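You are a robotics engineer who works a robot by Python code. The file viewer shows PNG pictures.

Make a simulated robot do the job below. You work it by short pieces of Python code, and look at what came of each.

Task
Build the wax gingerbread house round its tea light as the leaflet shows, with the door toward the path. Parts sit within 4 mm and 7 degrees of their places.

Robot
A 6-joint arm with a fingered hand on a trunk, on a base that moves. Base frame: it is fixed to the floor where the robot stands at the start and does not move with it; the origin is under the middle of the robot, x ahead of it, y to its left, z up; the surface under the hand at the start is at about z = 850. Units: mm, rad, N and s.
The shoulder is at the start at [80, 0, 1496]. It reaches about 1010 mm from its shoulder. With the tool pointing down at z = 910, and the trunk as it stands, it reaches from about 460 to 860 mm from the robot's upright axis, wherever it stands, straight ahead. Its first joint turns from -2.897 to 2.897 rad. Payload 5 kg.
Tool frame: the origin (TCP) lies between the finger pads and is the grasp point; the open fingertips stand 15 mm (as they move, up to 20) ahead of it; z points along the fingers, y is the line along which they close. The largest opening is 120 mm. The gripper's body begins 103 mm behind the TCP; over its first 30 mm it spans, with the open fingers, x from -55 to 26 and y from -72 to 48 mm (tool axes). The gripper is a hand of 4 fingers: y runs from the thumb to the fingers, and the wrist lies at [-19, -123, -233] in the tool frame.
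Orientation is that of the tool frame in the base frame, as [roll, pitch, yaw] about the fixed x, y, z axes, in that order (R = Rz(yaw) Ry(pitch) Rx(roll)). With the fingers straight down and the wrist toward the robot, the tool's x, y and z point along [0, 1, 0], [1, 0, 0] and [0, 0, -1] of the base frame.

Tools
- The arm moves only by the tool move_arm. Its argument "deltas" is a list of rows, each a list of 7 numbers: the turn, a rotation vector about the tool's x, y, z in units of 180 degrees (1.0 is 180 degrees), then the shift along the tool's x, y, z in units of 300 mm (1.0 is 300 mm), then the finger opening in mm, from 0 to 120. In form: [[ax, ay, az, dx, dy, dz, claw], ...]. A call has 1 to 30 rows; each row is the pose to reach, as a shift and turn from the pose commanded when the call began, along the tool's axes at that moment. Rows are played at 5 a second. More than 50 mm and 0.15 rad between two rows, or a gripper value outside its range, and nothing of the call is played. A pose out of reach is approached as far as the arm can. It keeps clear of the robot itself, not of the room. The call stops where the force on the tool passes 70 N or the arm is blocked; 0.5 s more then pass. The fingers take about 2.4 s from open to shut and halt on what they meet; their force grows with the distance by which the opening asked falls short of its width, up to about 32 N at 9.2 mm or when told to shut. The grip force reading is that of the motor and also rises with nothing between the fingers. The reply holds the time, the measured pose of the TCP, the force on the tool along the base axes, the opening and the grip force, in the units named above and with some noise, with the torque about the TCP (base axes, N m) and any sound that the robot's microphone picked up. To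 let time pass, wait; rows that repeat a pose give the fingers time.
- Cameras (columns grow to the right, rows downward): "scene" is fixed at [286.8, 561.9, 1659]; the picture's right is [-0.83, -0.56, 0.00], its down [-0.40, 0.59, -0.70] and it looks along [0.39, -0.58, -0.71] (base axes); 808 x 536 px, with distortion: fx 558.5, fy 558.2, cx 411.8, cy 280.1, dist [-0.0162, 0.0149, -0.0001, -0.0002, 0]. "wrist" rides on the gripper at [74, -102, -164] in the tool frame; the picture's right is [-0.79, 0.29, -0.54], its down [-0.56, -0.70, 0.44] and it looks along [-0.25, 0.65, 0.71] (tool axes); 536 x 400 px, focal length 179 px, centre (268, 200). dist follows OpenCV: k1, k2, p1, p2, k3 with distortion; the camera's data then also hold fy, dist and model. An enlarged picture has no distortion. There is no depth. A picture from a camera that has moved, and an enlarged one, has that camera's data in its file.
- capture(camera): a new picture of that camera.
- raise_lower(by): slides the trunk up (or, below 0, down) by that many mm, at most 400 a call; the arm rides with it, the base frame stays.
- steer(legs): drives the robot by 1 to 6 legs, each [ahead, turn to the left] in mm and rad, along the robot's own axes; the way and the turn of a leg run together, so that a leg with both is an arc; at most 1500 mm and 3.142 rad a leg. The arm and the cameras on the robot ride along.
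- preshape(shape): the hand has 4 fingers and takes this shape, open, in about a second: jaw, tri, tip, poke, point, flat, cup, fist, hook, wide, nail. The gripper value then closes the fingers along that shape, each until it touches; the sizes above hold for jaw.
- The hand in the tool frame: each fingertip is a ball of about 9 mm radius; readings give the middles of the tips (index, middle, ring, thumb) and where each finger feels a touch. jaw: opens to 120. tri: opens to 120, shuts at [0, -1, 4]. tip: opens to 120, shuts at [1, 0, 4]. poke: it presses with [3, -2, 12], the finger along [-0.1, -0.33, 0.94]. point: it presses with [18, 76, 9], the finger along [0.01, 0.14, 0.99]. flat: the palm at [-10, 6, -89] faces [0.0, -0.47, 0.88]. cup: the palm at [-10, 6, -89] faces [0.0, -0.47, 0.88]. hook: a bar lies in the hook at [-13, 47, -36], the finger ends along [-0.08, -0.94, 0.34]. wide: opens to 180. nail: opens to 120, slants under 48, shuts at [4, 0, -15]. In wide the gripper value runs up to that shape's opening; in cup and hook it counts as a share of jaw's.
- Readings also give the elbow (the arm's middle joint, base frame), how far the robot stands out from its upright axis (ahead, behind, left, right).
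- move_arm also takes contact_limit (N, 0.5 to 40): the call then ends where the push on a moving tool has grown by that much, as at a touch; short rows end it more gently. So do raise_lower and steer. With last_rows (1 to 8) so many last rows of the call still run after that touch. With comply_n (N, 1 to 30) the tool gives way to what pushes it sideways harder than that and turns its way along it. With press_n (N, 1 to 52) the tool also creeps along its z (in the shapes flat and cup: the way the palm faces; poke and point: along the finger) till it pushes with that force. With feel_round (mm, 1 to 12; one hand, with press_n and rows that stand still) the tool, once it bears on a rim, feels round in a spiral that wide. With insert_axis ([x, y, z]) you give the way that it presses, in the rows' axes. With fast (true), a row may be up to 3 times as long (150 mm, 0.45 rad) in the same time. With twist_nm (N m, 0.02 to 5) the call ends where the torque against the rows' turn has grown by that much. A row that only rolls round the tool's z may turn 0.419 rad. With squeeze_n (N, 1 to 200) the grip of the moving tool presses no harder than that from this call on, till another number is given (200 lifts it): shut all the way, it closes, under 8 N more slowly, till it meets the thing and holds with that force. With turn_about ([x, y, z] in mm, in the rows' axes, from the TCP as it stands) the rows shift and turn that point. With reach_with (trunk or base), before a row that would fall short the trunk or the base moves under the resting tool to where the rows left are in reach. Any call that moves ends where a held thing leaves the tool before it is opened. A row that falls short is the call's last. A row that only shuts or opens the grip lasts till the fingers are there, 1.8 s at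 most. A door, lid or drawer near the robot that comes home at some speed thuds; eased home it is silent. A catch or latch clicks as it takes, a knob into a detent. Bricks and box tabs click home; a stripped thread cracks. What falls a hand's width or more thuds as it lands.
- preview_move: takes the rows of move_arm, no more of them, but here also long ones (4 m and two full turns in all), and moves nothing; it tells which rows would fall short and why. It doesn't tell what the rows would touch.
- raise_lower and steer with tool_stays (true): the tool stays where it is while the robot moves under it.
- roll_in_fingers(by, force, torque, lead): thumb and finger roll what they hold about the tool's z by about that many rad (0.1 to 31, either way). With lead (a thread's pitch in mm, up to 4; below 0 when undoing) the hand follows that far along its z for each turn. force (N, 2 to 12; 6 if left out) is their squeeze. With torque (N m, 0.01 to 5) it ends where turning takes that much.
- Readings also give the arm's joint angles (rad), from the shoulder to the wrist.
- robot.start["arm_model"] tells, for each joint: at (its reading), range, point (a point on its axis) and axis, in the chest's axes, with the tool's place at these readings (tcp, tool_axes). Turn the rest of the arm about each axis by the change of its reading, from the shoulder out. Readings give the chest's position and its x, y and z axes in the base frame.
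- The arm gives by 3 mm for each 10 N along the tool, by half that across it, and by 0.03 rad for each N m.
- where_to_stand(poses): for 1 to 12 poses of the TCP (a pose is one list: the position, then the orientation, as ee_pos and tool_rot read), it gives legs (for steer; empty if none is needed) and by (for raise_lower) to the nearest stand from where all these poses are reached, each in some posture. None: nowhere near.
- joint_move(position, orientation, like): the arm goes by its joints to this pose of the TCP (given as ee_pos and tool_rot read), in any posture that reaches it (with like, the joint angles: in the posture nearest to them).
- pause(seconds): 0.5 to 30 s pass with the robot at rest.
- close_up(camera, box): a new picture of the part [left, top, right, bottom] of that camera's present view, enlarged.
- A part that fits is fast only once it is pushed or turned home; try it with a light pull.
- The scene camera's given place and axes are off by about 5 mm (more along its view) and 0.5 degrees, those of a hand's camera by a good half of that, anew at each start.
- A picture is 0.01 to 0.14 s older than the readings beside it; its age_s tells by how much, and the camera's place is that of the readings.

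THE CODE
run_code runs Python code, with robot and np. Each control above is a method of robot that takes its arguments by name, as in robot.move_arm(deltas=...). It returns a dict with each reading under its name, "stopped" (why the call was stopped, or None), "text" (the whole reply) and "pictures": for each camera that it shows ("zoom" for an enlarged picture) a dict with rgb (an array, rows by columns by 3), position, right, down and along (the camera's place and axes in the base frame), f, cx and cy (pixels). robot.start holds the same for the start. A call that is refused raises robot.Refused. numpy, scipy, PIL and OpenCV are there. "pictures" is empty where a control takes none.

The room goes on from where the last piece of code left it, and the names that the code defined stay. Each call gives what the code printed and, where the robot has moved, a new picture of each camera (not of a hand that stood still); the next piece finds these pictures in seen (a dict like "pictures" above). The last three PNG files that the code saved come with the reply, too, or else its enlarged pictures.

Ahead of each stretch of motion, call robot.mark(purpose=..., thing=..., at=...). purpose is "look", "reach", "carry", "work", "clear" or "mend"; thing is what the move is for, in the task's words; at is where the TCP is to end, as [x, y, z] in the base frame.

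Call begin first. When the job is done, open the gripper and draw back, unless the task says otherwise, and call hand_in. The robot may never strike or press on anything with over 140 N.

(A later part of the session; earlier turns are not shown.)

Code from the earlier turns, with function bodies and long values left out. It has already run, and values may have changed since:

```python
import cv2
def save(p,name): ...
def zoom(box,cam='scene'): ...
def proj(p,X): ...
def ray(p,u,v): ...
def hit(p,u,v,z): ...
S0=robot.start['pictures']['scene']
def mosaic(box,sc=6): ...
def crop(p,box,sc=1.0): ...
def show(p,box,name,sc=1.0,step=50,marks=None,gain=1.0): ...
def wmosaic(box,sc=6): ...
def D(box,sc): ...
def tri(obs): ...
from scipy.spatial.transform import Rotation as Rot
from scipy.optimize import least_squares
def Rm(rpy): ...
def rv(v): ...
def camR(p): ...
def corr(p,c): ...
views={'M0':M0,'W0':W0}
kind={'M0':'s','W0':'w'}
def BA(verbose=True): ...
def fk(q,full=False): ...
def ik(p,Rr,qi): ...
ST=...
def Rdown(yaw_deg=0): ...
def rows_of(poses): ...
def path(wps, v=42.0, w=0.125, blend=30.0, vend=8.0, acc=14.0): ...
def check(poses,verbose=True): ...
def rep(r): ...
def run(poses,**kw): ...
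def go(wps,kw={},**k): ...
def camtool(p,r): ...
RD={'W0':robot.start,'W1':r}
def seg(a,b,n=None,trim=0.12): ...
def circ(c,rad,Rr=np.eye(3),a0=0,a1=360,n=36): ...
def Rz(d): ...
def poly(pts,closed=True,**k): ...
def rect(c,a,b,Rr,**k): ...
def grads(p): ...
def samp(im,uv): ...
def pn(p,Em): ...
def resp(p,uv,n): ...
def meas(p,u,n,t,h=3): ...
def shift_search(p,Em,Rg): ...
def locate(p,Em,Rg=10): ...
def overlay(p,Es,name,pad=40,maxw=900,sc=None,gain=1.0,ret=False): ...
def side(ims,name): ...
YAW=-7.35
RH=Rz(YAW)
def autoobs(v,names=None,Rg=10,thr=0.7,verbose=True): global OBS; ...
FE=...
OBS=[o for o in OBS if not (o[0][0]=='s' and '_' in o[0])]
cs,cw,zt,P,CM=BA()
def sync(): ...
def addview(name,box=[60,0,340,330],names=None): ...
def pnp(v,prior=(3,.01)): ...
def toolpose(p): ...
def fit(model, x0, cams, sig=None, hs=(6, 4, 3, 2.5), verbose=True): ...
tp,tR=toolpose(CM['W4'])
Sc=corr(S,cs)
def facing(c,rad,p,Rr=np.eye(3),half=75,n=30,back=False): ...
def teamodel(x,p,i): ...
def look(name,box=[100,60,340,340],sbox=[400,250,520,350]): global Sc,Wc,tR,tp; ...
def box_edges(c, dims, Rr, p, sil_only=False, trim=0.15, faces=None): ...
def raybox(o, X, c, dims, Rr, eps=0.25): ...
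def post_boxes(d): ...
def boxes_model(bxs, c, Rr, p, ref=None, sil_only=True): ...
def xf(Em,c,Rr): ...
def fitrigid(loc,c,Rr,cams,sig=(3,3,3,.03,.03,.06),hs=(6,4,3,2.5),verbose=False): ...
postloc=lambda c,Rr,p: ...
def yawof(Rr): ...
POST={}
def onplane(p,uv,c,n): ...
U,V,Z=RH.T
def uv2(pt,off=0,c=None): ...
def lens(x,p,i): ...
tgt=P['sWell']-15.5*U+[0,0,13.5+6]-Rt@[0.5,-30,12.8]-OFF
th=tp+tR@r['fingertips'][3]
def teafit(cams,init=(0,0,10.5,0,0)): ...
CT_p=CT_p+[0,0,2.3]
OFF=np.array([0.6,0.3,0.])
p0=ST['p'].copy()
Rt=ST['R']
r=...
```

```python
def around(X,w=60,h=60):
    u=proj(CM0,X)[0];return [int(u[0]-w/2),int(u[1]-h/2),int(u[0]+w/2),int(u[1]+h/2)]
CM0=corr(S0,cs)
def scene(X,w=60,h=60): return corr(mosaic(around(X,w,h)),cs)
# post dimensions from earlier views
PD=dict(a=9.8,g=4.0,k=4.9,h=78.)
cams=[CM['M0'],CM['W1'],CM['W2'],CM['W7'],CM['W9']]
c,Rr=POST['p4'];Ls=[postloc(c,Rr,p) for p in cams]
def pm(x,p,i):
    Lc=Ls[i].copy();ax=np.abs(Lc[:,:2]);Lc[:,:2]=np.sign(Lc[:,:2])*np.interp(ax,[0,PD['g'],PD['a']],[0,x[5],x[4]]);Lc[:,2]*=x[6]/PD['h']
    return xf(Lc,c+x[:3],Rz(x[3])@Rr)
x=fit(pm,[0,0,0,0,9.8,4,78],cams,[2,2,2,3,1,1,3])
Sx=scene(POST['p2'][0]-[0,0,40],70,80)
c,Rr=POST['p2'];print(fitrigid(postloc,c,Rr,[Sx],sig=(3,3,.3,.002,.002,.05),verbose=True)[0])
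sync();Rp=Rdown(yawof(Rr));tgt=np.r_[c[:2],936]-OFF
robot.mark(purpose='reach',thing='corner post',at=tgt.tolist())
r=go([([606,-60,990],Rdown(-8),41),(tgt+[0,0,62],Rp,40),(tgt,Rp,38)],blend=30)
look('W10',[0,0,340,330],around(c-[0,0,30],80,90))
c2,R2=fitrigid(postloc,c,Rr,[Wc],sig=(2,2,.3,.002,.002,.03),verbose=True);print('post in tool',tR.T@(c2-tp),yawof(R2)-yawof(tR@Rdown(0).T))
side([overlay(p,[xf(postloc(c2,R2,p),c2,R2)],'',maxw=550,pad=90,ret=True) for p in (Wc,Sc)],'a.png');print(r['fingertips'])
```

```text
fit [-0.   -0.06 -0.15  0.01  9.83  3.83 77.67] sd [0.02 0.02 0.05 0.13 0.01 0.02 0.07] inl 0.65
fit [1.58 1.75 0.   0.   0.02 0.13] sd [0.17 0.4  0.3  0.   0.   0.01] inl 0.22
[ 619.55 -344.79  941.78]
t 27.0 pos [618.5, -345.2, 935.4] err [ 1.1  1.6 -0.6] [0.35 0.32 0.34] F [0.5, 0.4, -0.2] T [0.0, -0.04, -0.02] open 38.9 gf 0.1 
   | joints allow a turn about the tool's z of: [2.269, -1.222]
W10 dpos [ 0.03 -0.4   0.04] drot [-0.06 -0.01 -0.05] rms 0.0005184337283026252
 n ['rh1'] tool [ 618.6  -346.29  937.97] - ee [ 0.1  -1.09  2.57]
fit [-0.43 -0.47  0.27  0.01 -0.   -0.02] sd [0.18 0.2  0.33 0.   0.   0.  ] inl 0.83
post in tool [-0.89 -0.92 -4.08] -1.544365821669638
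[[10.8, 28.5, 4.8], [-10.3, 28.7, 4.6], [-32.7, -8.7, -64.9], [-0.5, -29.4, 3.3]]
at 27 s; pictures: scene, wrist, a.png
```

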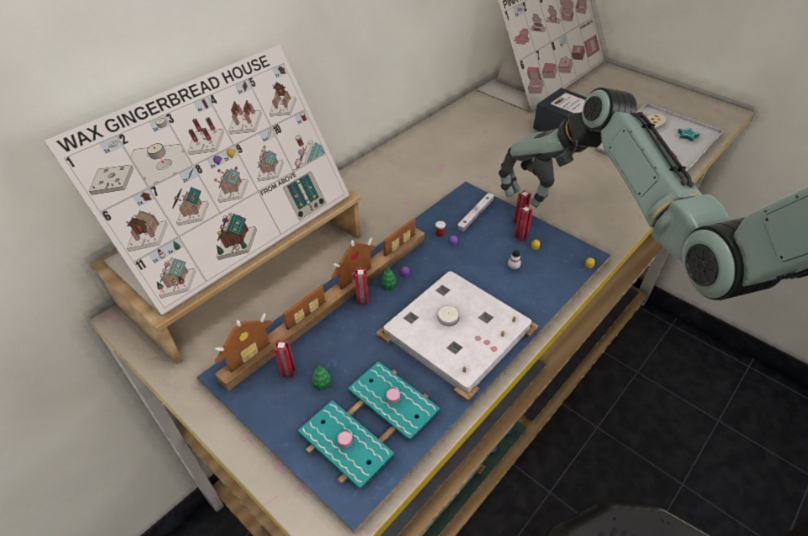

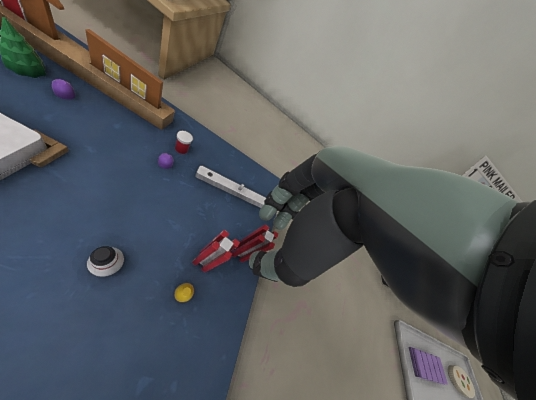

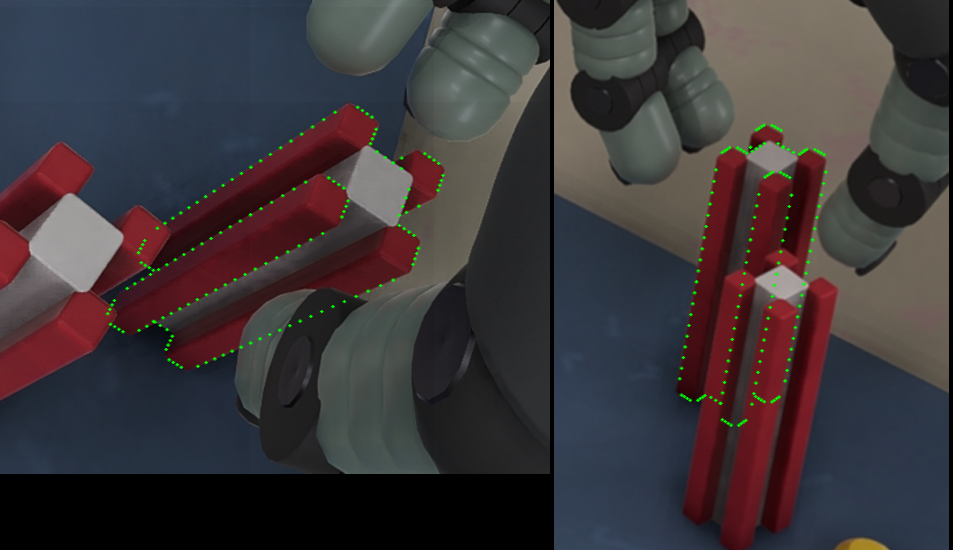

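```python
PD=dict(a=9.83,g=3.85,k=4.9,h=77.7)
ZM=941.0-77.7
def pnp_edges(p,Em,sig=(3,3,3,.004,.004,.004),hs=(6,4,3,2.5)):
    H,W_=p['rgb'].shape[:2];u=proj(p,Em[:,:3]);Em=Em[(u[:,0]>8)&(u[:,1]>8)&(u[:,0]<W_-8)&(u[:,1]<H-8)]
    c=p['position']
    x=fit(lambda x,q,i:xf(np.c_[Em[:,:3]-c,Em[:,3:]],c+x[:3],rv(x[3:])),np.zeros(6),[p],sig,hs,verbose=True)
    Ri=rv(x[3:]).T;q=dict(p);q['position']=c-Ri@x[:3];q['right'],q['down'],q['along']=(Ri@camR(p)).T;return q
for k in ('p1','p2'):
    POST[k]=fitrigid(postloc,POST[k][0]*[1,1,0]+[0,0,941.0],Rz(yawof(POST[k][1])),[CM['M0'],CM['W0']],sig=(2,2,.2,.0005,.0005,.05),verbose=True);print(POST[k][0],yawof(POST[k][1]))
Em=np.vstack([xf(postloc(*POST[k],Wc),*POST[k]) for k in ('p1','p2')]+[FE['rh1'](P['rh1'])])
W2_=pnp_edges(Wc,Em);tp,tR=toolpose(W2_);print(tp-ST['last']['ee_pos'])
c2,R2=fitrigid(postloc,*POST['p2'],[W2_],sig=(2,2,.2,.002,.002,.03),verbose=True);o=tR.T@(c2-tp);print('post in tool',o,yawof(R2)-yawof(tR@Rdown(0).T))
```

```text
fit [ 0.05 -0.03  0.69 -0.    0.   -0.01] sd [0.04 0.04 0.05 0.   0.   0.  ] inl 0.90
[ 593.5  -302.81  941.69] -19.603213877992996
fit [-0.05 -0.09  0.69 -0.01  0.    0.  ] sd [0.05 0.05 0.07 0.   0.   0.  ] inl 0.72
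[ 617.92 -346.62  941.69] -11.136957501422053
fit [-0.59 -0.72  1.31  0.    0.    0.  ] sd [0.09 0.14 0.13 0.   0.   0.  ] inl 0.69
[ 0.81 -1.06  1.7 ]
fit [ 0.19 -0.18 -0.37  0.   -0.   -0.03] sd [0.19 0.18 0.31 0.   0.   0.  ] inl 0.82
post in tool [-0.77 -1.08 -4.21] -1.8493945507033143
at 27 s; pictures: none, as the robot has not moved
```

```python
sync();Rt=Rz(-1.0)@ST['R'];p1=ST['p']+Rt@[-0.4,-1.5,0.8]
r=run([(p1,Rt,30),(p1,Rt,0),(p1,Rt,0)],squeeze_n=8);print(r['fingertips'])
if 14<r['opening']<24:
    sync();Rt=Rdown(YAW)
    hov=P['sBR']+[0,0,8+77.7-6]-OFF
    robot.mark(purpose='carry',thing='corner post',at=(hov-[0,0,24]).tolist())
    r=go([(ST['p']+[6,-2,60],ST['R'],0),([650,-320,1035],Rt,0),([645,-150,1025],Rt,0),(hov+[0,0,35],Rt,0),(hov,Rt,0)],blend=28);print(r['fingertips'])
    look('W11',[100,60,340,340],around(P['sBR']+[0,0,40],80,90))
    c2,R2=tp+tR@[0,0,-5.5],tR@Rdown(0).T
    side([overlay(p,[xf(postloc(c2,R2,p),c2,R2),FE['sBR'](P['sBR'])],'',maxw=650,pad=70,ret=True) for p in (Wc,Sc)],'a.png')
```

```text
t 29.5 pos [617.2, -345.8, 934.4] err [ 0.3 -0.5 -0.2] [-0.18 -0.02 -0.09] F [-0.6, -0.5, 0.1] T [0.0, 0.0, -0.01] open 14.4 gf 7.9 
   | mean force: [-0.33, -0.18, 0.09]
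   | touch: [[10.8, 6.9, 4.5], [-7.7, 7.7, 3.5], -, [0.5, -8.4, 2.0]]
   | joints allow a turn about the tool's z of: [2.269, -1.222]
[[11.0, 13.8, 4.6], [-11.5, 14.8, 3.9], [-33.1, -8.0, -73.0], [1.1, -16.1, 3.1]]
t 32.6 pos [638.8, -61.1, 964.3] err [ 0.5  1.1 -0.6] [-0.19 -0.13 -0.14] F [0.1, 0.2, -0.6] T [0.02, -0.01, -0.01] open 12.1 gf 8.2 
   | touch: [[9.8, 6.5, 5.4], [-7.2, 8.3, 4.5], -, [-0.5, -9.1, 2.7]]
   | joints allow a turn about the tool's z of: [1.745, -2.967]
[[11.0, 13.8, 4.6], [-11.1, 14.0, 4.6], [-33.6, -5.3, -78.0], [-0.3, -16.0, 2.7]]
W11 dpos [0.25 0.5  0.11] drot [ 0.08 -0.05  0.03] rms 0.0003278445445005218
 n ['sBL'] tool [639.1  -61.89 966.14] - ee [ 0.3  -0.79  1.84]
at 33 s; pictures: scene, wrist, a.png
```

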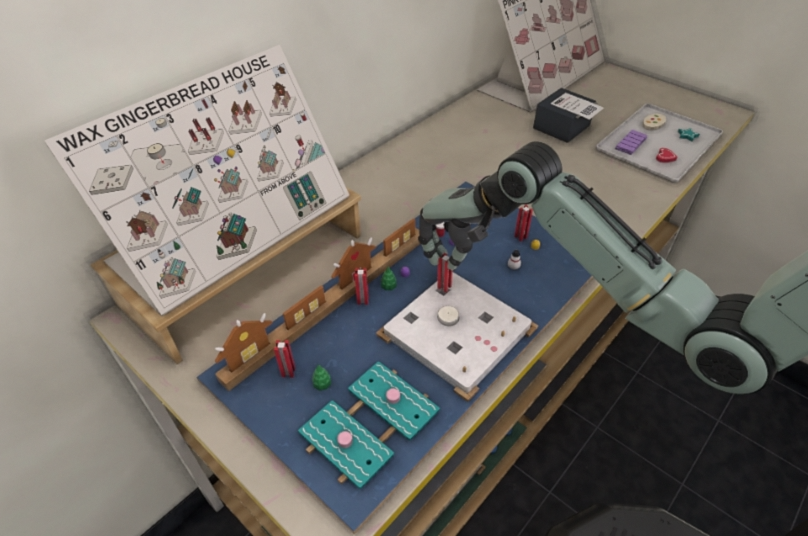

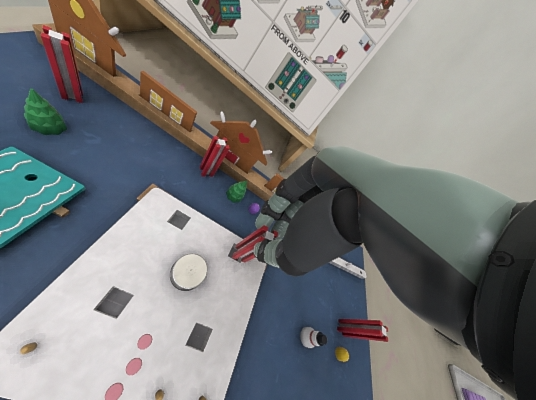

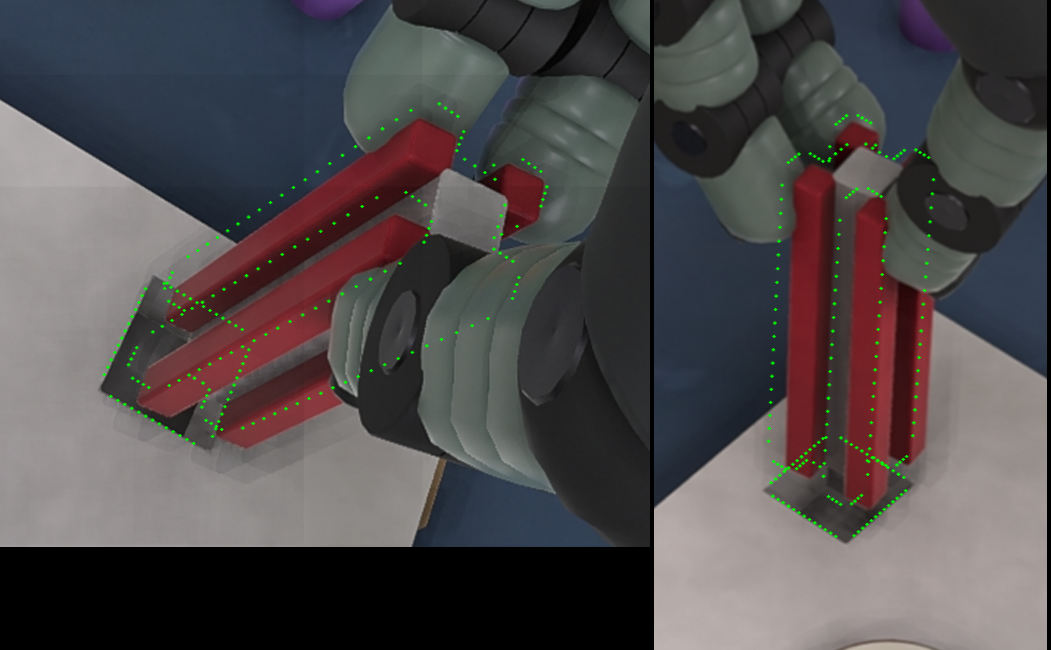

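```python
def static_edges(names=None):
    return np.vstack([FE[k](P[k]) for k in (names or FE)])
EXTRA={}   # name -> function(p) giving edge samples of standing things
def localize(name,Rg=24,thr=0.6):
    global OBS
    p=corr(views[name],cw);got=[]
    for k in FE:
        if (P[k]-p['position'])@p['along']<50: continue
        d,q,s=locate(p,FE[k](P[k]),Rg)
        if d is not None and q>=thr and abs(s)<0.06: got.append((k,proj(p,P[k])[0]+d,q))
    if not got: return p,[]
    X=np.array([P[g[0]] for g in got]);Uv=np.array([g[1] for g in got])
    def solve(m):
        return least_squares(lambda c:np.r_[(proj(corr(p,c),X[m])-Uv[m]).ravel()/0.4,c[:3]/2.,c[3:]/.003],np.zeros(6))
    m=np.ones(len(got),bool)
    while True:
        s=solve(m);e=np.linalg.norm(proj(corr(p,s.x),X)-Uv,axis=1)
        if e[m].max()<1.3 or m.sum()<=2: break
        cands=[(solve(m&(np.arange(len(m))!=i)).cost,i) for i in np.where(m)[0]];m[min(cands)[1]]=False
    OBS=[o for o in OBS if o[1]!=name]+[(g[0],name,g[1]) for g,k in zip(got,m) if k]
    return corr(p,s.x),[(g[0],round(float(ee),1)) for g,k,ee in zip(got,m,e) if k]
def look(name,box=[20,60,340,400],sbox=None):
    global Wc,Sc,tp,tR
    views[name]=wmosaic(box);kind[name]='w';RD[name]=ST['last']
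    Wc,got=localize(name);CM[name]=Wc;tp,tR=toolpose(Wc);print('feat',got,'tool',tp,'- ee',tp-ST['last']['ee_pos'])
    if sbox: Sc=corr(mosaic(sbox),cs)
look('W11')
def init_shift(Em,p,Rg=30):
    d=shift_search(p,Em,Rg);c=Em[:,:3].mean(0);z=(c-p['position'])@p['along'];return (d[0]*p['right']+d[1]*p['down'])*z/p['f'],d
def coarse(loc,c,Rr,cams,Rg=30):
    obs=[]
    for p in cams:
        Em=xf(loc(c,Rr,p),c,Rr);d=shift_search(p,Em,Rg);cc=Em[:,:3].mean(0);obs.append((p,cc,proj(p,cc)[0]+d))
    s=least_squares(lambda x:np.r_[np.concatenate([proj(p,cc+x)[0]-u for p,cc,u in obs])/1.5,x/[5,5,2]],np.zeros(3));return c+s.x
def postfit(target,c0=None,R0=None):
    global c2,R2
    c2,R2=(tp+tR@[0,-2,-5.5],tR@Rdown(0).T) if c0 is None else (c0,R0)
    c2=coarse(postloc,c2,R2,[Wc,Sc],20)
    for it in range(2): c2,R2=fitrigid(postloc,c2,R2,[Wc,Sc],sig=(3,3,3,.03,.03,.05),verbose=it)
    b=c2-R2[:,2]*PD['h'];print('in tool',tR.T@(c2-tp),'bottom-target (u,v,z)',RH.T@(b-target),'rot err deg',np.degrees(Rot.from_matrix(RH.T@R2).as_rotvec()))
    side([overlay(p,[xf(postloc(c2,R2,p),c2,R2),rect(target,20.75,20.75,RH)],'',maxw=550,pad=30,ret=True) for p in (Wc,Sc)],'a.png')
    return b
b=postfit(P['sBR'])
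```

```text
feat [('sBL', 0.5), ('dot1', 0.2), ('dot2', 0.2), ('h1b', 0.2)] tool [639.62 -61.71 964.58] - ee [ 0.82 -0.61  0.28]
fit [0. 0. 0. 0. 0. 0.] sd [0.08 0.08 0.12 0.   0.   0.  ] inl 0.66
in tool [-0.21 -2.82 -6.56] bottom-target (u,v,z) [-1.74 -2.1   8.31] rot err deg [-1.59 -0.24  6.49]
at 33 s; pictures: a.png
```

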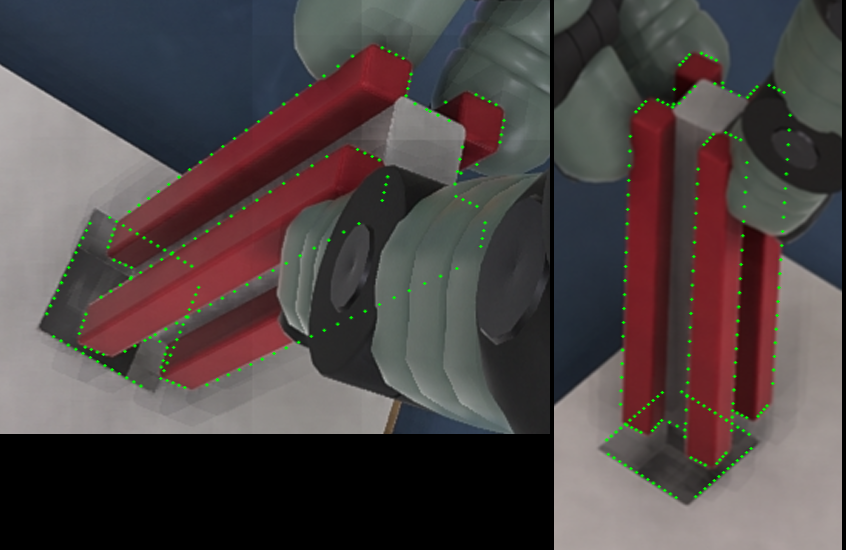

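```python
def vsync():
    ST['p']=tp.copy();ST['R']=tR.copy()
def aligned(b,Rb,bt,Rt_):
    dR=Rt_@Rb.T;return dR@(tp-b)+bt,dR@tR
vsync();p1,R1=aligned(b,R2,P['sBR']+[0,0,3],RH)
held=(tR.T@(c2-tp),tR.T@R2)
r=go([(p1,R1,0)],v=12,vend=4,w=0.06);print(r['fingertips'])
look('W12',sbox=around(P['sBR']+[0,0,40],80,90))
b=postfit(P['sBR'],tp+tR@held[0],tR@held[1])
```

```text
t 33.5 pos [640.5, -63.1, 958.1] err [-1.2 -0.9 -1.2] [0.04 0.11 0.03] F [0.0, 0.8, -0.9] T [0.0, -0.01, 0.0] open 11.8 gf 8.2 
   | touch: [[9.7, 6.9, 5.3], [-7.3, 7.5, 3.7], -, [-0.5, -9.4, 2.1]]
   | joints allow a turn about the tool's z of: [1.745, -2.793]
[[11.0, 13.8, 4.6], [-10.7, 15.1, 3.7], [-33.6, -5.3, -78.0], [-1.1, -16.1, 3.0]]
feat [('sBL', 0.1), ('sBR', 0.3), ('sFL', 0.5), ('sFR', 0.5), ('dot1', 0.4), ('dot2', 0.3)] tool [642.18 -61.88 959.22] - ee [1.68 1.22 1.12]
fit [-0.  0.  0. -0. -0.  0.] sd [0.08 0.09 0.14 0.   0.   0.  ] inl 0.69
in tool [-0.58 -2.34 -5.83] bottom-target (u,v,z) [1.18 0.07 2.18] rot err deg [ 0.11 -0.26  0.55]
at 34 s; pictures: scene, wrist, a.png
```

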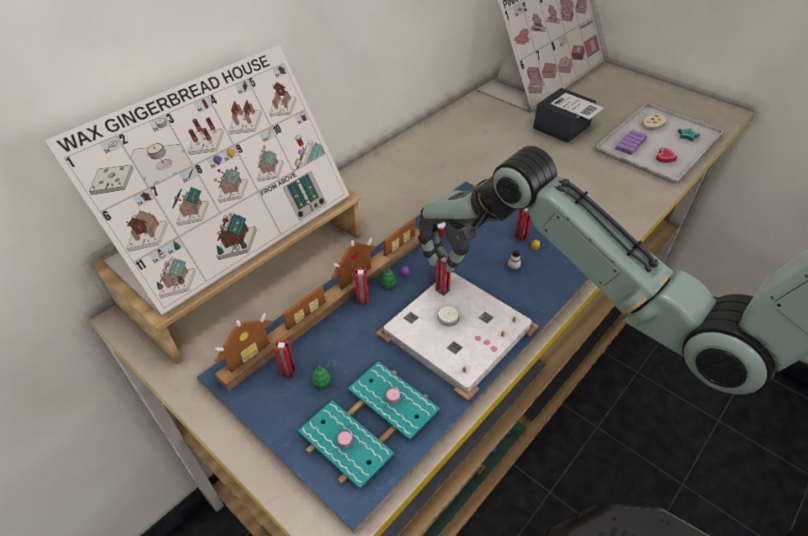

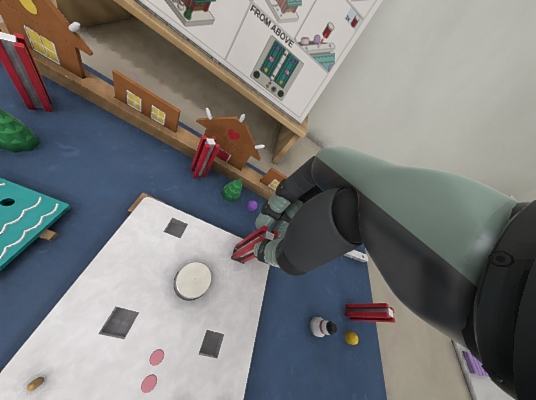

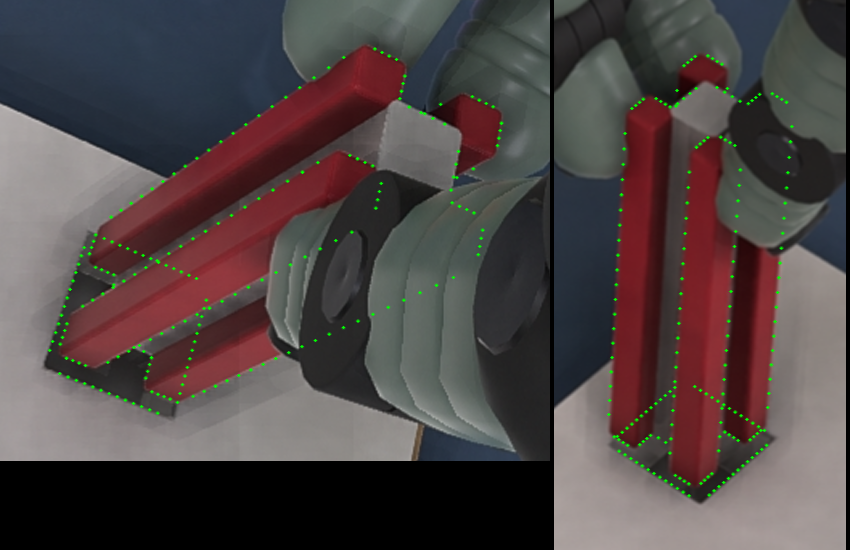

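```python
vsync();p1,R1=aligned(b,R2,P['sBR']+[0,0,1.5],Rz(-0.2)@RH if False else RH)
held=(tR.T@(c2-tp),tR.T@R2);z0=ST['last']['ee_pos'][2]
r=run([(p1+[0,0,-d],R1,0) for d in (0,0.8,2.5,5,9,13,16,18,19.5)],contact_limit=4)
print('went down',z0-r['ee_pos'][2])
look('W13',sbox=around(P['sBR']+[0,0,40],80,90))
b=postfit(P['sBR'],tp+tR@held[0],tR@held[1])
```

```text
t 36.2 pos [640.1, -62.6, 940.8] err [0. 0. 0.] [0. 0. 0.] F [-0.1, 0.4, 1.2] T [-0.03, -0.01, -0.02] open 11.8 gf 8.1 STOP stopped in row 9: the force on the tool changed by as much as was asked; the commanded pose now lies on the row's line, as far along as the tool got
   | touch: [[9.9, 6.3, 5.0], [-8.2, 9.1, 4.3], -, [1.3, -8.8, 2.2]]
   | joints allow a turn about the tool's z of: [1.92, -2.618]
   | stopped in row 9: the force on the tool changed by as much as was asked; the commanded pose now lies on the row's line, as far along as the tool got
went down 17.300000000000068
feat [('sBL', 0.3), ('sFL', 0.6), ('sFR', 0.6), ('dot1', 0.4), ('dot2', 0.5)] tool [641.51 -61.96 941.52] - ee [1.41 0.64 0.72]
fit [ 0.01 -0.   -0.01  0.    0.    0.  ] sd [0.12 0.14 0.21 0.   0.   0.  ] inl 0.46
in tool [-0.17 -2.36 -6.16] bottom-target (u,v,z) [ -0.33   0.42 -15.17] rot err deg [ 0.17  0.4  -0.73]
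at 36 s; pictures: scene, wrist, a.png
```

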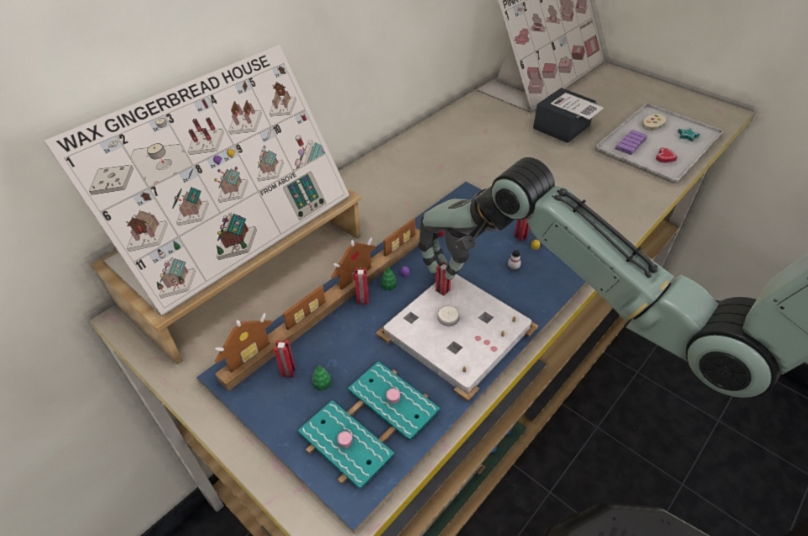

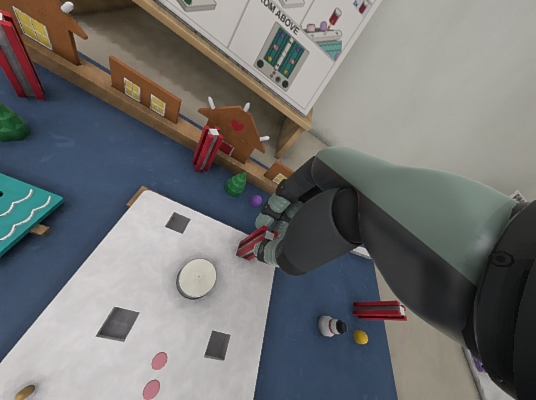

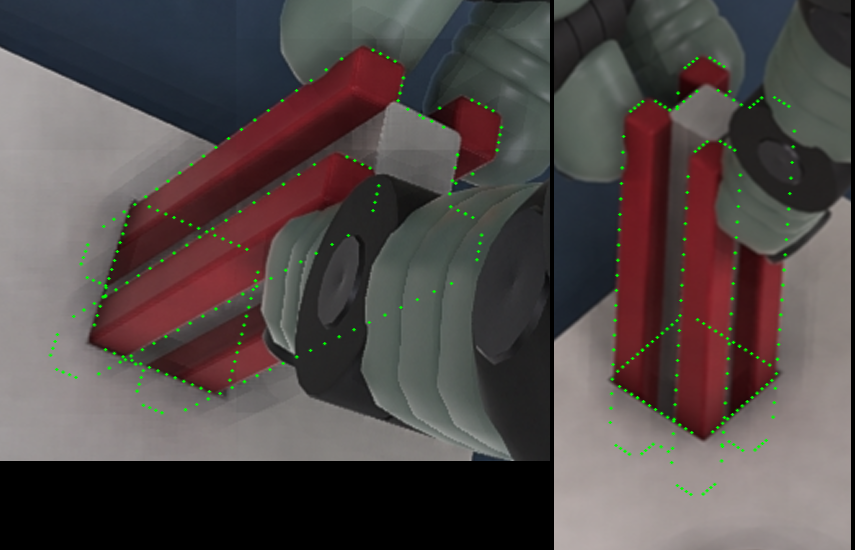

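```python
def release(g1,up=0.,steps=2):
    vsync();r=run([(ST['p'].copy(),ST['R'].copy(),g1)])
    return r
robot.mark(purpose='clear',thing='corner post',at=(tp+[0,0,45]).tolist())
vsync();p0=tp.copy();R0=tR.copy()
r=run([(p0,R0,34)])
c,Rr=POST['p1'];Rp=Rdown(yawof(Rr));hov=np.r_[c[:2],975]
robot.mark(purpose='reach',thing='corner post',at=[c[0],c[1],936])
r=go([(p0+[0,0,55],R0,40),(hov+[5,30,20],Rp,60),(hov,Rp,70)],blend=25)
r=robot.preshape(shape='tip');ST['g']=120;rep(r);print(r['fingertips'])
look('W14',[0,0,340,330],[430,60,620,300])
Em=np.vstack([xf(postloc(*POST[k],Wc),*POST[k]) for k in ('p1',)]+[FE[k](P[k]) for k in ('rh1','rh2')])
Wc=pnp_edges(Wc,Em);tp,tR=toolpose(Wc);print(tp-r['ee_pos'])
save(cv2.resize(Sc['rgb'],None,fx=.6,fy=.6,interpolation=cv2.INTER_AREA),'a.png')
```

```text
t 37.9 pos [640.3, -62.6, 940.3] err [-1.2 -0.6 -1.2] [-0.01  0.19 -0.06] F [-1.0, 0.2, 0.0] T [0.0, 0.0, 0.03] open 36.2 gf 0.0 
   | mean force: [0.24, -0.03, 0.57]
   | joints allow a turn about the tool's z of: [1.92, -2.618]
t 40.6 pos [593.2, -302.7, 975.0] err [-0.3  0.1  0. ] [-0.02  0.11  0.08] F [-0.2, 1.2, 0.0] T [0.01, 0.0, -0.01] open 66.9 gf 0.0 
   | joints allow a turn about the tool's z of: [2.094, -2.094]
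t 41.5 pos [593.0, -302.4, 975.1] err [-0.5  0.4  0.1] [-0.28  0.06  0.19] F [0.2, -0.1, 0.0] T [0.04, 0.0, -0.01] open 110.7 gf 0.1 
[[0.4, 64.6, 3.4], [-12.0, -4.4, -54.4], [-32.9, -8.6, -66.1], [0.0, -68.3, 2.2]]
feat [('rh1', 0.1), ('rh2', 0.1)] tool [ 592.97 -303.24  975.57] - ee [-0.03 -0.84  0.47]
fit [-0.41 -0.3   0.27  0.   -0.   -0.  ] sd [0.11 0.16 0.15 0.   0.   0.  ] inl 0.99
[ 0.24 -0.81  0.31]
at 55 s; pictures: scene, wrist, a.png
```

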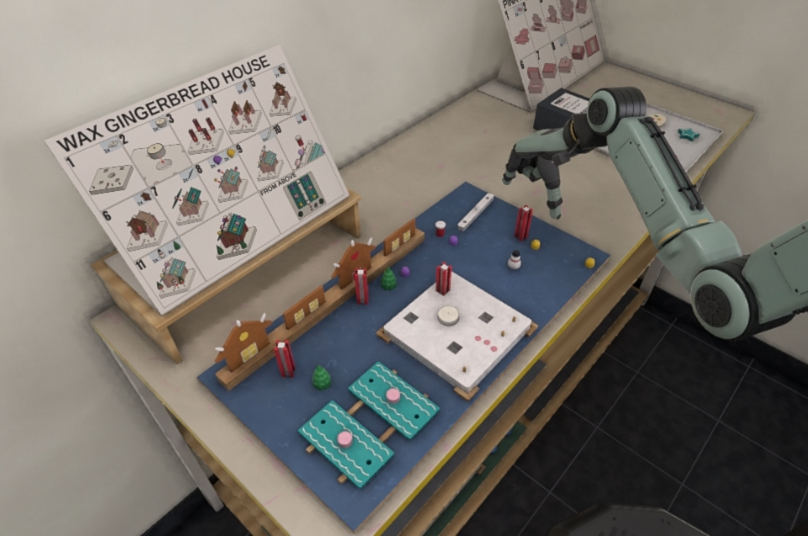

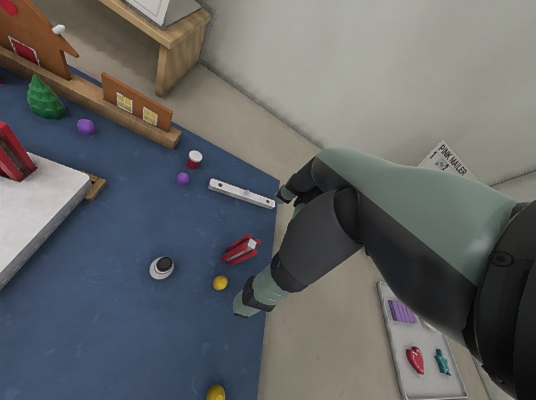

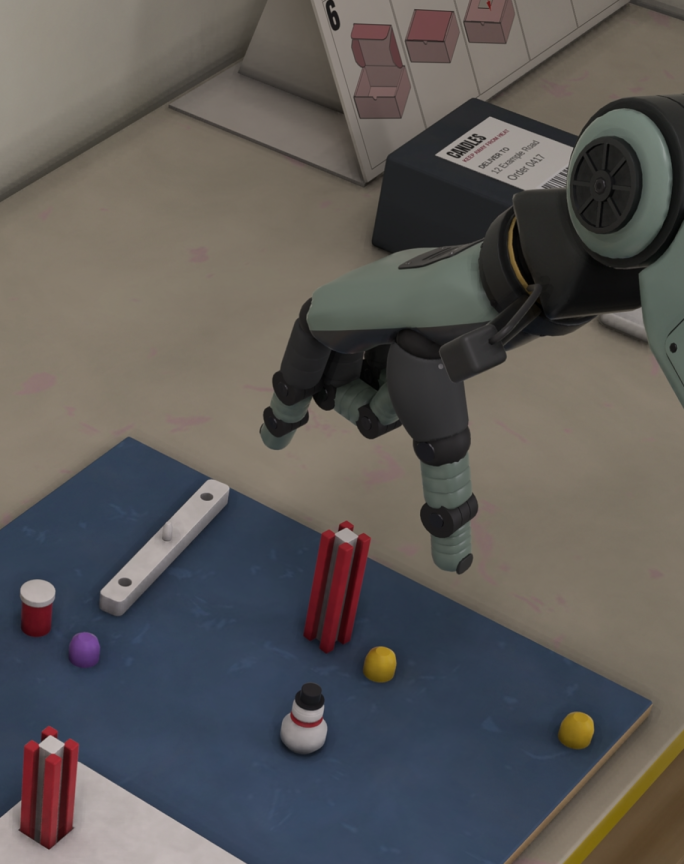

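```python
vsync();c,Rr=POST['p1'];Rp=Rdown(yawof(Rr));tgt=np.r_[c[:2],935.5]-Rp@[0.4,0,0]
r=go([(tgt+[0,0,15],Rp,50),(tgt,Rp,34)],v=9,vend=6,blend=5);print(r['fingertips'])
r=run([(tgt,Rp,0)],squeeze_n=6);print(r['fingertips'])
def carry_post(sock,via,Rt,hz=5,top=6):
    hov=P[sock]+[0,0,hz+77.7-top]-OFF
    robot.mark(purpose='carry',thing='corner post',at=(hov-[0,0,hz+15.5]).tolist())
    return go(via+[(hov+[0,0,35],Rt,0),(hov,Rt,0)],blend=28)
if 10<r['opening']<24:
    Rt=Rdown(YAW)
    r=carry_post('sFR',[(tgt+[0,0,70],Rp,0),([560,-170,1012],Rt,0)],Rt);print(r['fingertips'])
    look('W15',sbox=around(P['sFR']+[0,0,40],80,90))
    b=postfit(P['sFR'],tp+tR@[0,0,-6],tR@Rdown(0).T)
```

```text
t 58.6 pos [591.6, -303.0, 935.2] err [-1.8  0.2 -0.3] [0.27 0.43 0.13] F [0.3, 0.0, -0.3] T [-0.01, -0.02, 0.05] open 44.4 gf 4.6 
   | joints allow a turn about the tool's z of: [2.443, -1.745]
[[0.3, 31.1, 5.2], [-12.6, -3.9, -55.1], [-32.9, -8.6, -66.1], [0.7, -30.0, 4.1]]
t 60.4 pos [591.6, -303.1, 935.0] err [-1.8  0.1 -0.5] [0.27 0.43 0.13] F [0.9, -1.0, -0.2] T [0.0, 0.0, -0.04] open 10.5 gf 2.9 
   | mean force: [-0.09, 0.02, 0.21]
   | touch: [[1.4, 4.4, 4.7], -, -, [-1.0, -11.2, 2.9]]
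   | joints allow a turn about the tool's z of: [2.443, -1.745]
[[1.5, 11.1, 4.8], [-12.2, -4.4, -60.7], [-33.1, -8.4, -69.8], [0.1, -18.5, 3.9]]
t 63.3 pos [536.6, -49.5, 962.7] err [-2.2 -0.3  0.8] [ 0.4   0.39 -0.14] F [0.4, 0.2, -0.7] T [0.01, 0.0, -0.01] open 10.7 gf 2.7 
   | touch: [[1.8, 5.5, 5.0], -, -, [-0.6, -10.2, 3.6]]
   | joints allow a turn about the tool's z of: [1.396, -1.571]
[[1.5, 11.1, 4.8], [-11.0, -3.8, -64.5], [-33.2, -6.6, -74.0], [0.5, -19.2, 2.8]]
feat [('sBL', 0.2), ('sFL', 0.4), ('dot1', 0.1), ('dot2', 0.1), ('dot3', 0.2), ('h1b', 0.1), ('h1f', 0.1), ('h2b', 0.1)] tool [538.08 -48.6  963.06] - ee [1.48 0.9  0.36]
fit [-0.    0.    0.01 -0.    0.   -0.  ] sd [0.06 0.07 0.1  0.   0.   0.  ] inl 0.77
in tool [ 1.98 -5.21 -6.38] bottom-target (u,v,z) [-4.48  0.3   6.68] rot err deg [-1.3  -1.53 -3.06]
at 63 s; pictures: scene, wrist, a.png
```

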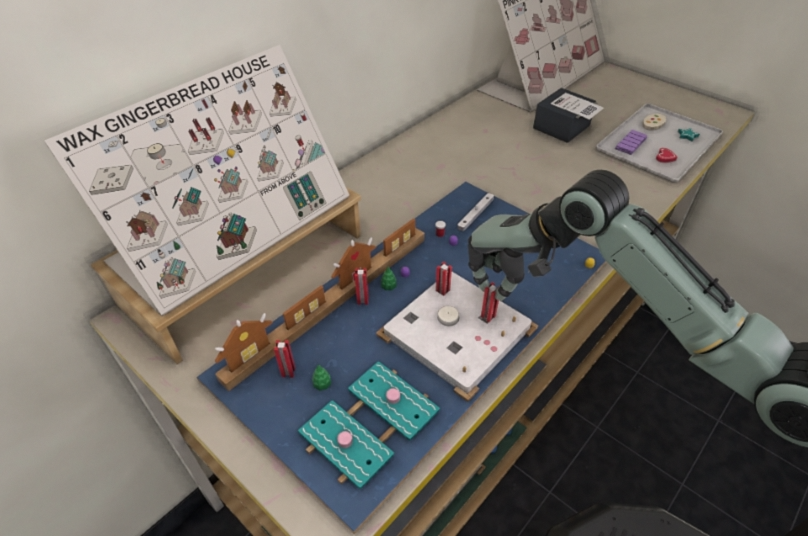

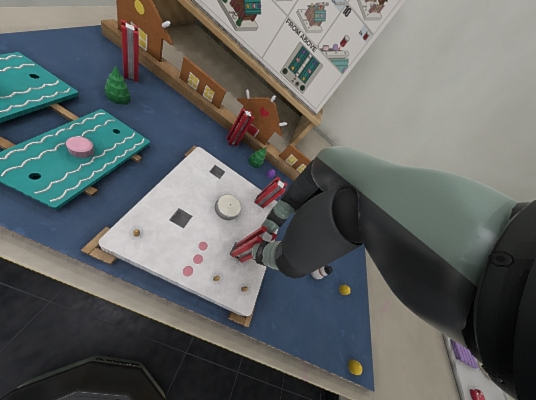

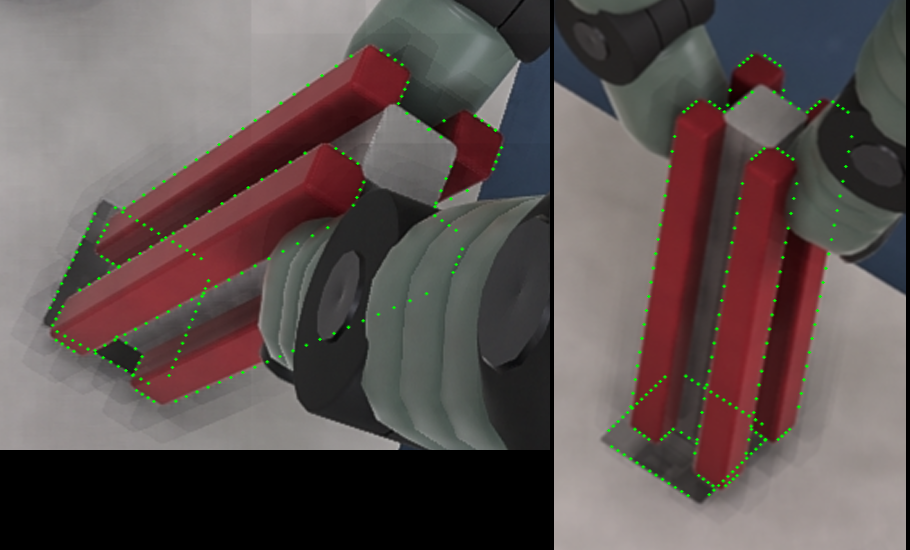

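```python
NV=[15]
def vname(): NV[0]+=1;return 'W%d'%NV[0]
def post_align(sock,h=2.5):
    global held,b
    vsync();p1,R1=aligned(b,R2,P[sock]+[0,0,h],RH);held=(tR.T@(c2-tp),tR.T@R2)
    r=go([(p1,R1,0)],v=12,vend=4,w=0.06)
    look(vname(),sbox=around(P[sock]+[0,0,40],80,90))
    b=postfit(P[sock],tp+tR@held[0],tR@held[1])
def post_insert(sock):
    global held,b
    h=(b-P[sock])[2]
    vsync();p1,R1=aligned(b,R2,P[sock]+[0,0,max(h-0.7,1.0)],RH);held=(tR.T@(c2-tp),tR.T@R2);z0=ST['last']['ee_pos'][2]
    r=run([(p1+[0,0,-d],R1,0) for d in (0,0.8,2.5,5,9,13,16,18,19.5,21)],contact_limit=3)
    print('went down',z0-r['ee_pos'][2],'from',h)
    look(vname(),sbox=around(P[sock]+[0,0,40],80,90))
    b=postfit(P[sock],tp+tR@held[0],tR@held[1])
post_align('sFR')
```

```text
t 64.2 pos [544.7, -52.2, 959.5] err [ 0.5 -1.1  0.7] [ 0.01 -0.11  0.13] F [-0.4, 0.0, 0.1] T [0.0, 0.0, -0.01] open 11.3 gf 3.1 
   | touch: [[2.3, 4.9, 4.7], -, -, [0.5, -10.3, 3.0]]
   | joints allow a turn about the tool's z of: [1.571, -1.571]
feat [('sBL', 0.2), ('sFL', 0.3), ('dot1', 0.1), ('dot2', 0.1), ('dot3', 0.2), ('h1b', 0.1), ('h1f', 0.2), ('h2b', 0.1)] tool [544.93 -51.4  959.05] - ee [ 0.23  0.8  -0.45]
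fit [-0.  0.  0. -0.  0. -0.] sd [0.07 0.06 0.11 0.   0.   0.  ] inl 0.73
in tool [ 2.14 -5.29 -6.63] bottom-target (u,v,z) [ 0.28 -0.25  3.04] rot err deg [-0.14  0.26 -0.  ]
at 64 s; pictures: scene, wrist, a.png
```

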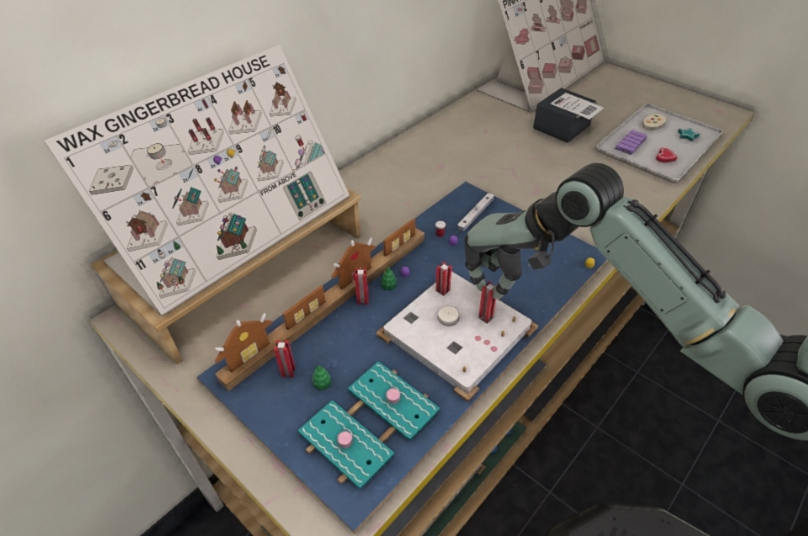

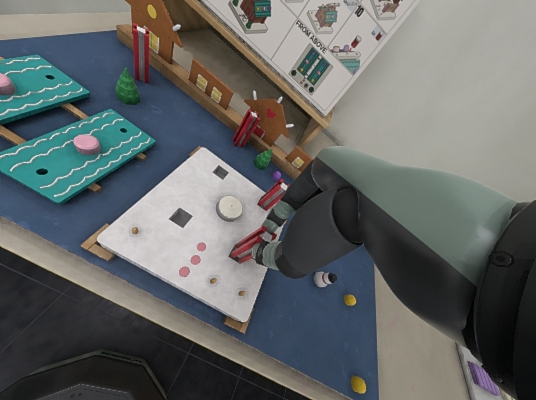

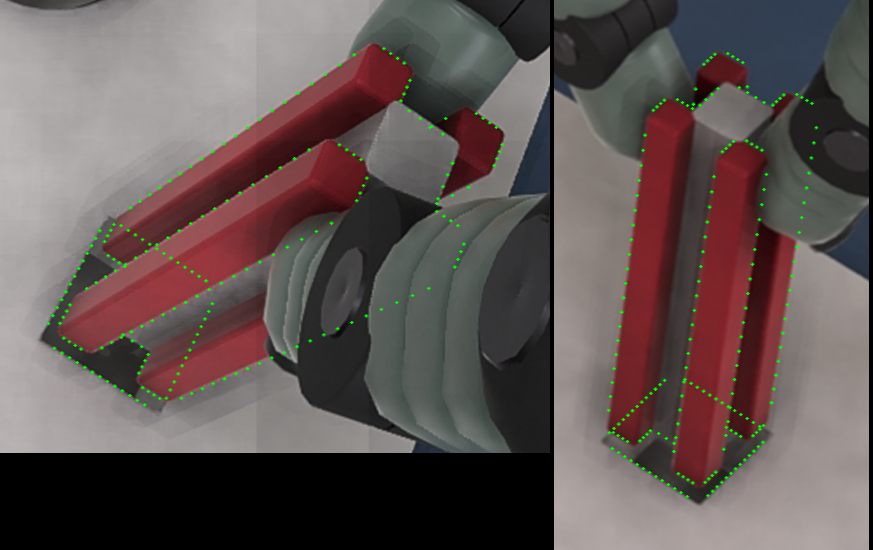

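```python
post_insert('sFR')
S=corr(mosaic([440,210,540,325]),cs)
side([crop(S,[0,0,600,690],1.2)['rgb'],crop(Wc,[1300,600,1920,1400],1)['rgb']],'b.png')
```

```text
t 66.9 pos [543.4, -51.4, 939.7] err [0. 0. 0.] [0. 0. 0.] F [0.1, -0.2, 0.1] T [-0.02, -0.03, -0.02] open 10.8 gf 4.0 STOP stopped in row 10: the force on the tool changed by as much as was asked; the commanded pose now lies on the row's line, as far along as the tool got
   | touch: [[1.9, 4.2, 5.2], -, -, [-0.4, -10.7, 2.0]]
   | joints allow a turn about the tool's z of: [1.571, -1.571]
   | stopped in row 10: the force on the tool changed by as much as was asked; the commanded pose now lies on the row's line, as far along as the tool got
went down 19.799999999999955 from 3.0404452315204935
feat [('sBL', 0.3), ('sBR', 0.7), ('sFL', 0.4), ('dot1', 0.2), ('dot2', 0.3), ('dot3', 0.4), ('h1b', 0.2), ('h1f', 0.2)] tool [543.99 -51.38 940.52] - ee [0.59 0.02 0.82]
fit [-0.    0.    0.01  0.    0.    0.  ] sd [0.07 0.07 0.13 0.   0.   0.  ] inl 0.55
in tool [ 1.5  -5.21 -7.18] bottom-target (u,v,z) [ -0.05   0.01 -14.97] rot err deg [ 0.6  -0.11  0.73]
at 67 s; pictures: scene, wrist, a.png, b.png
```

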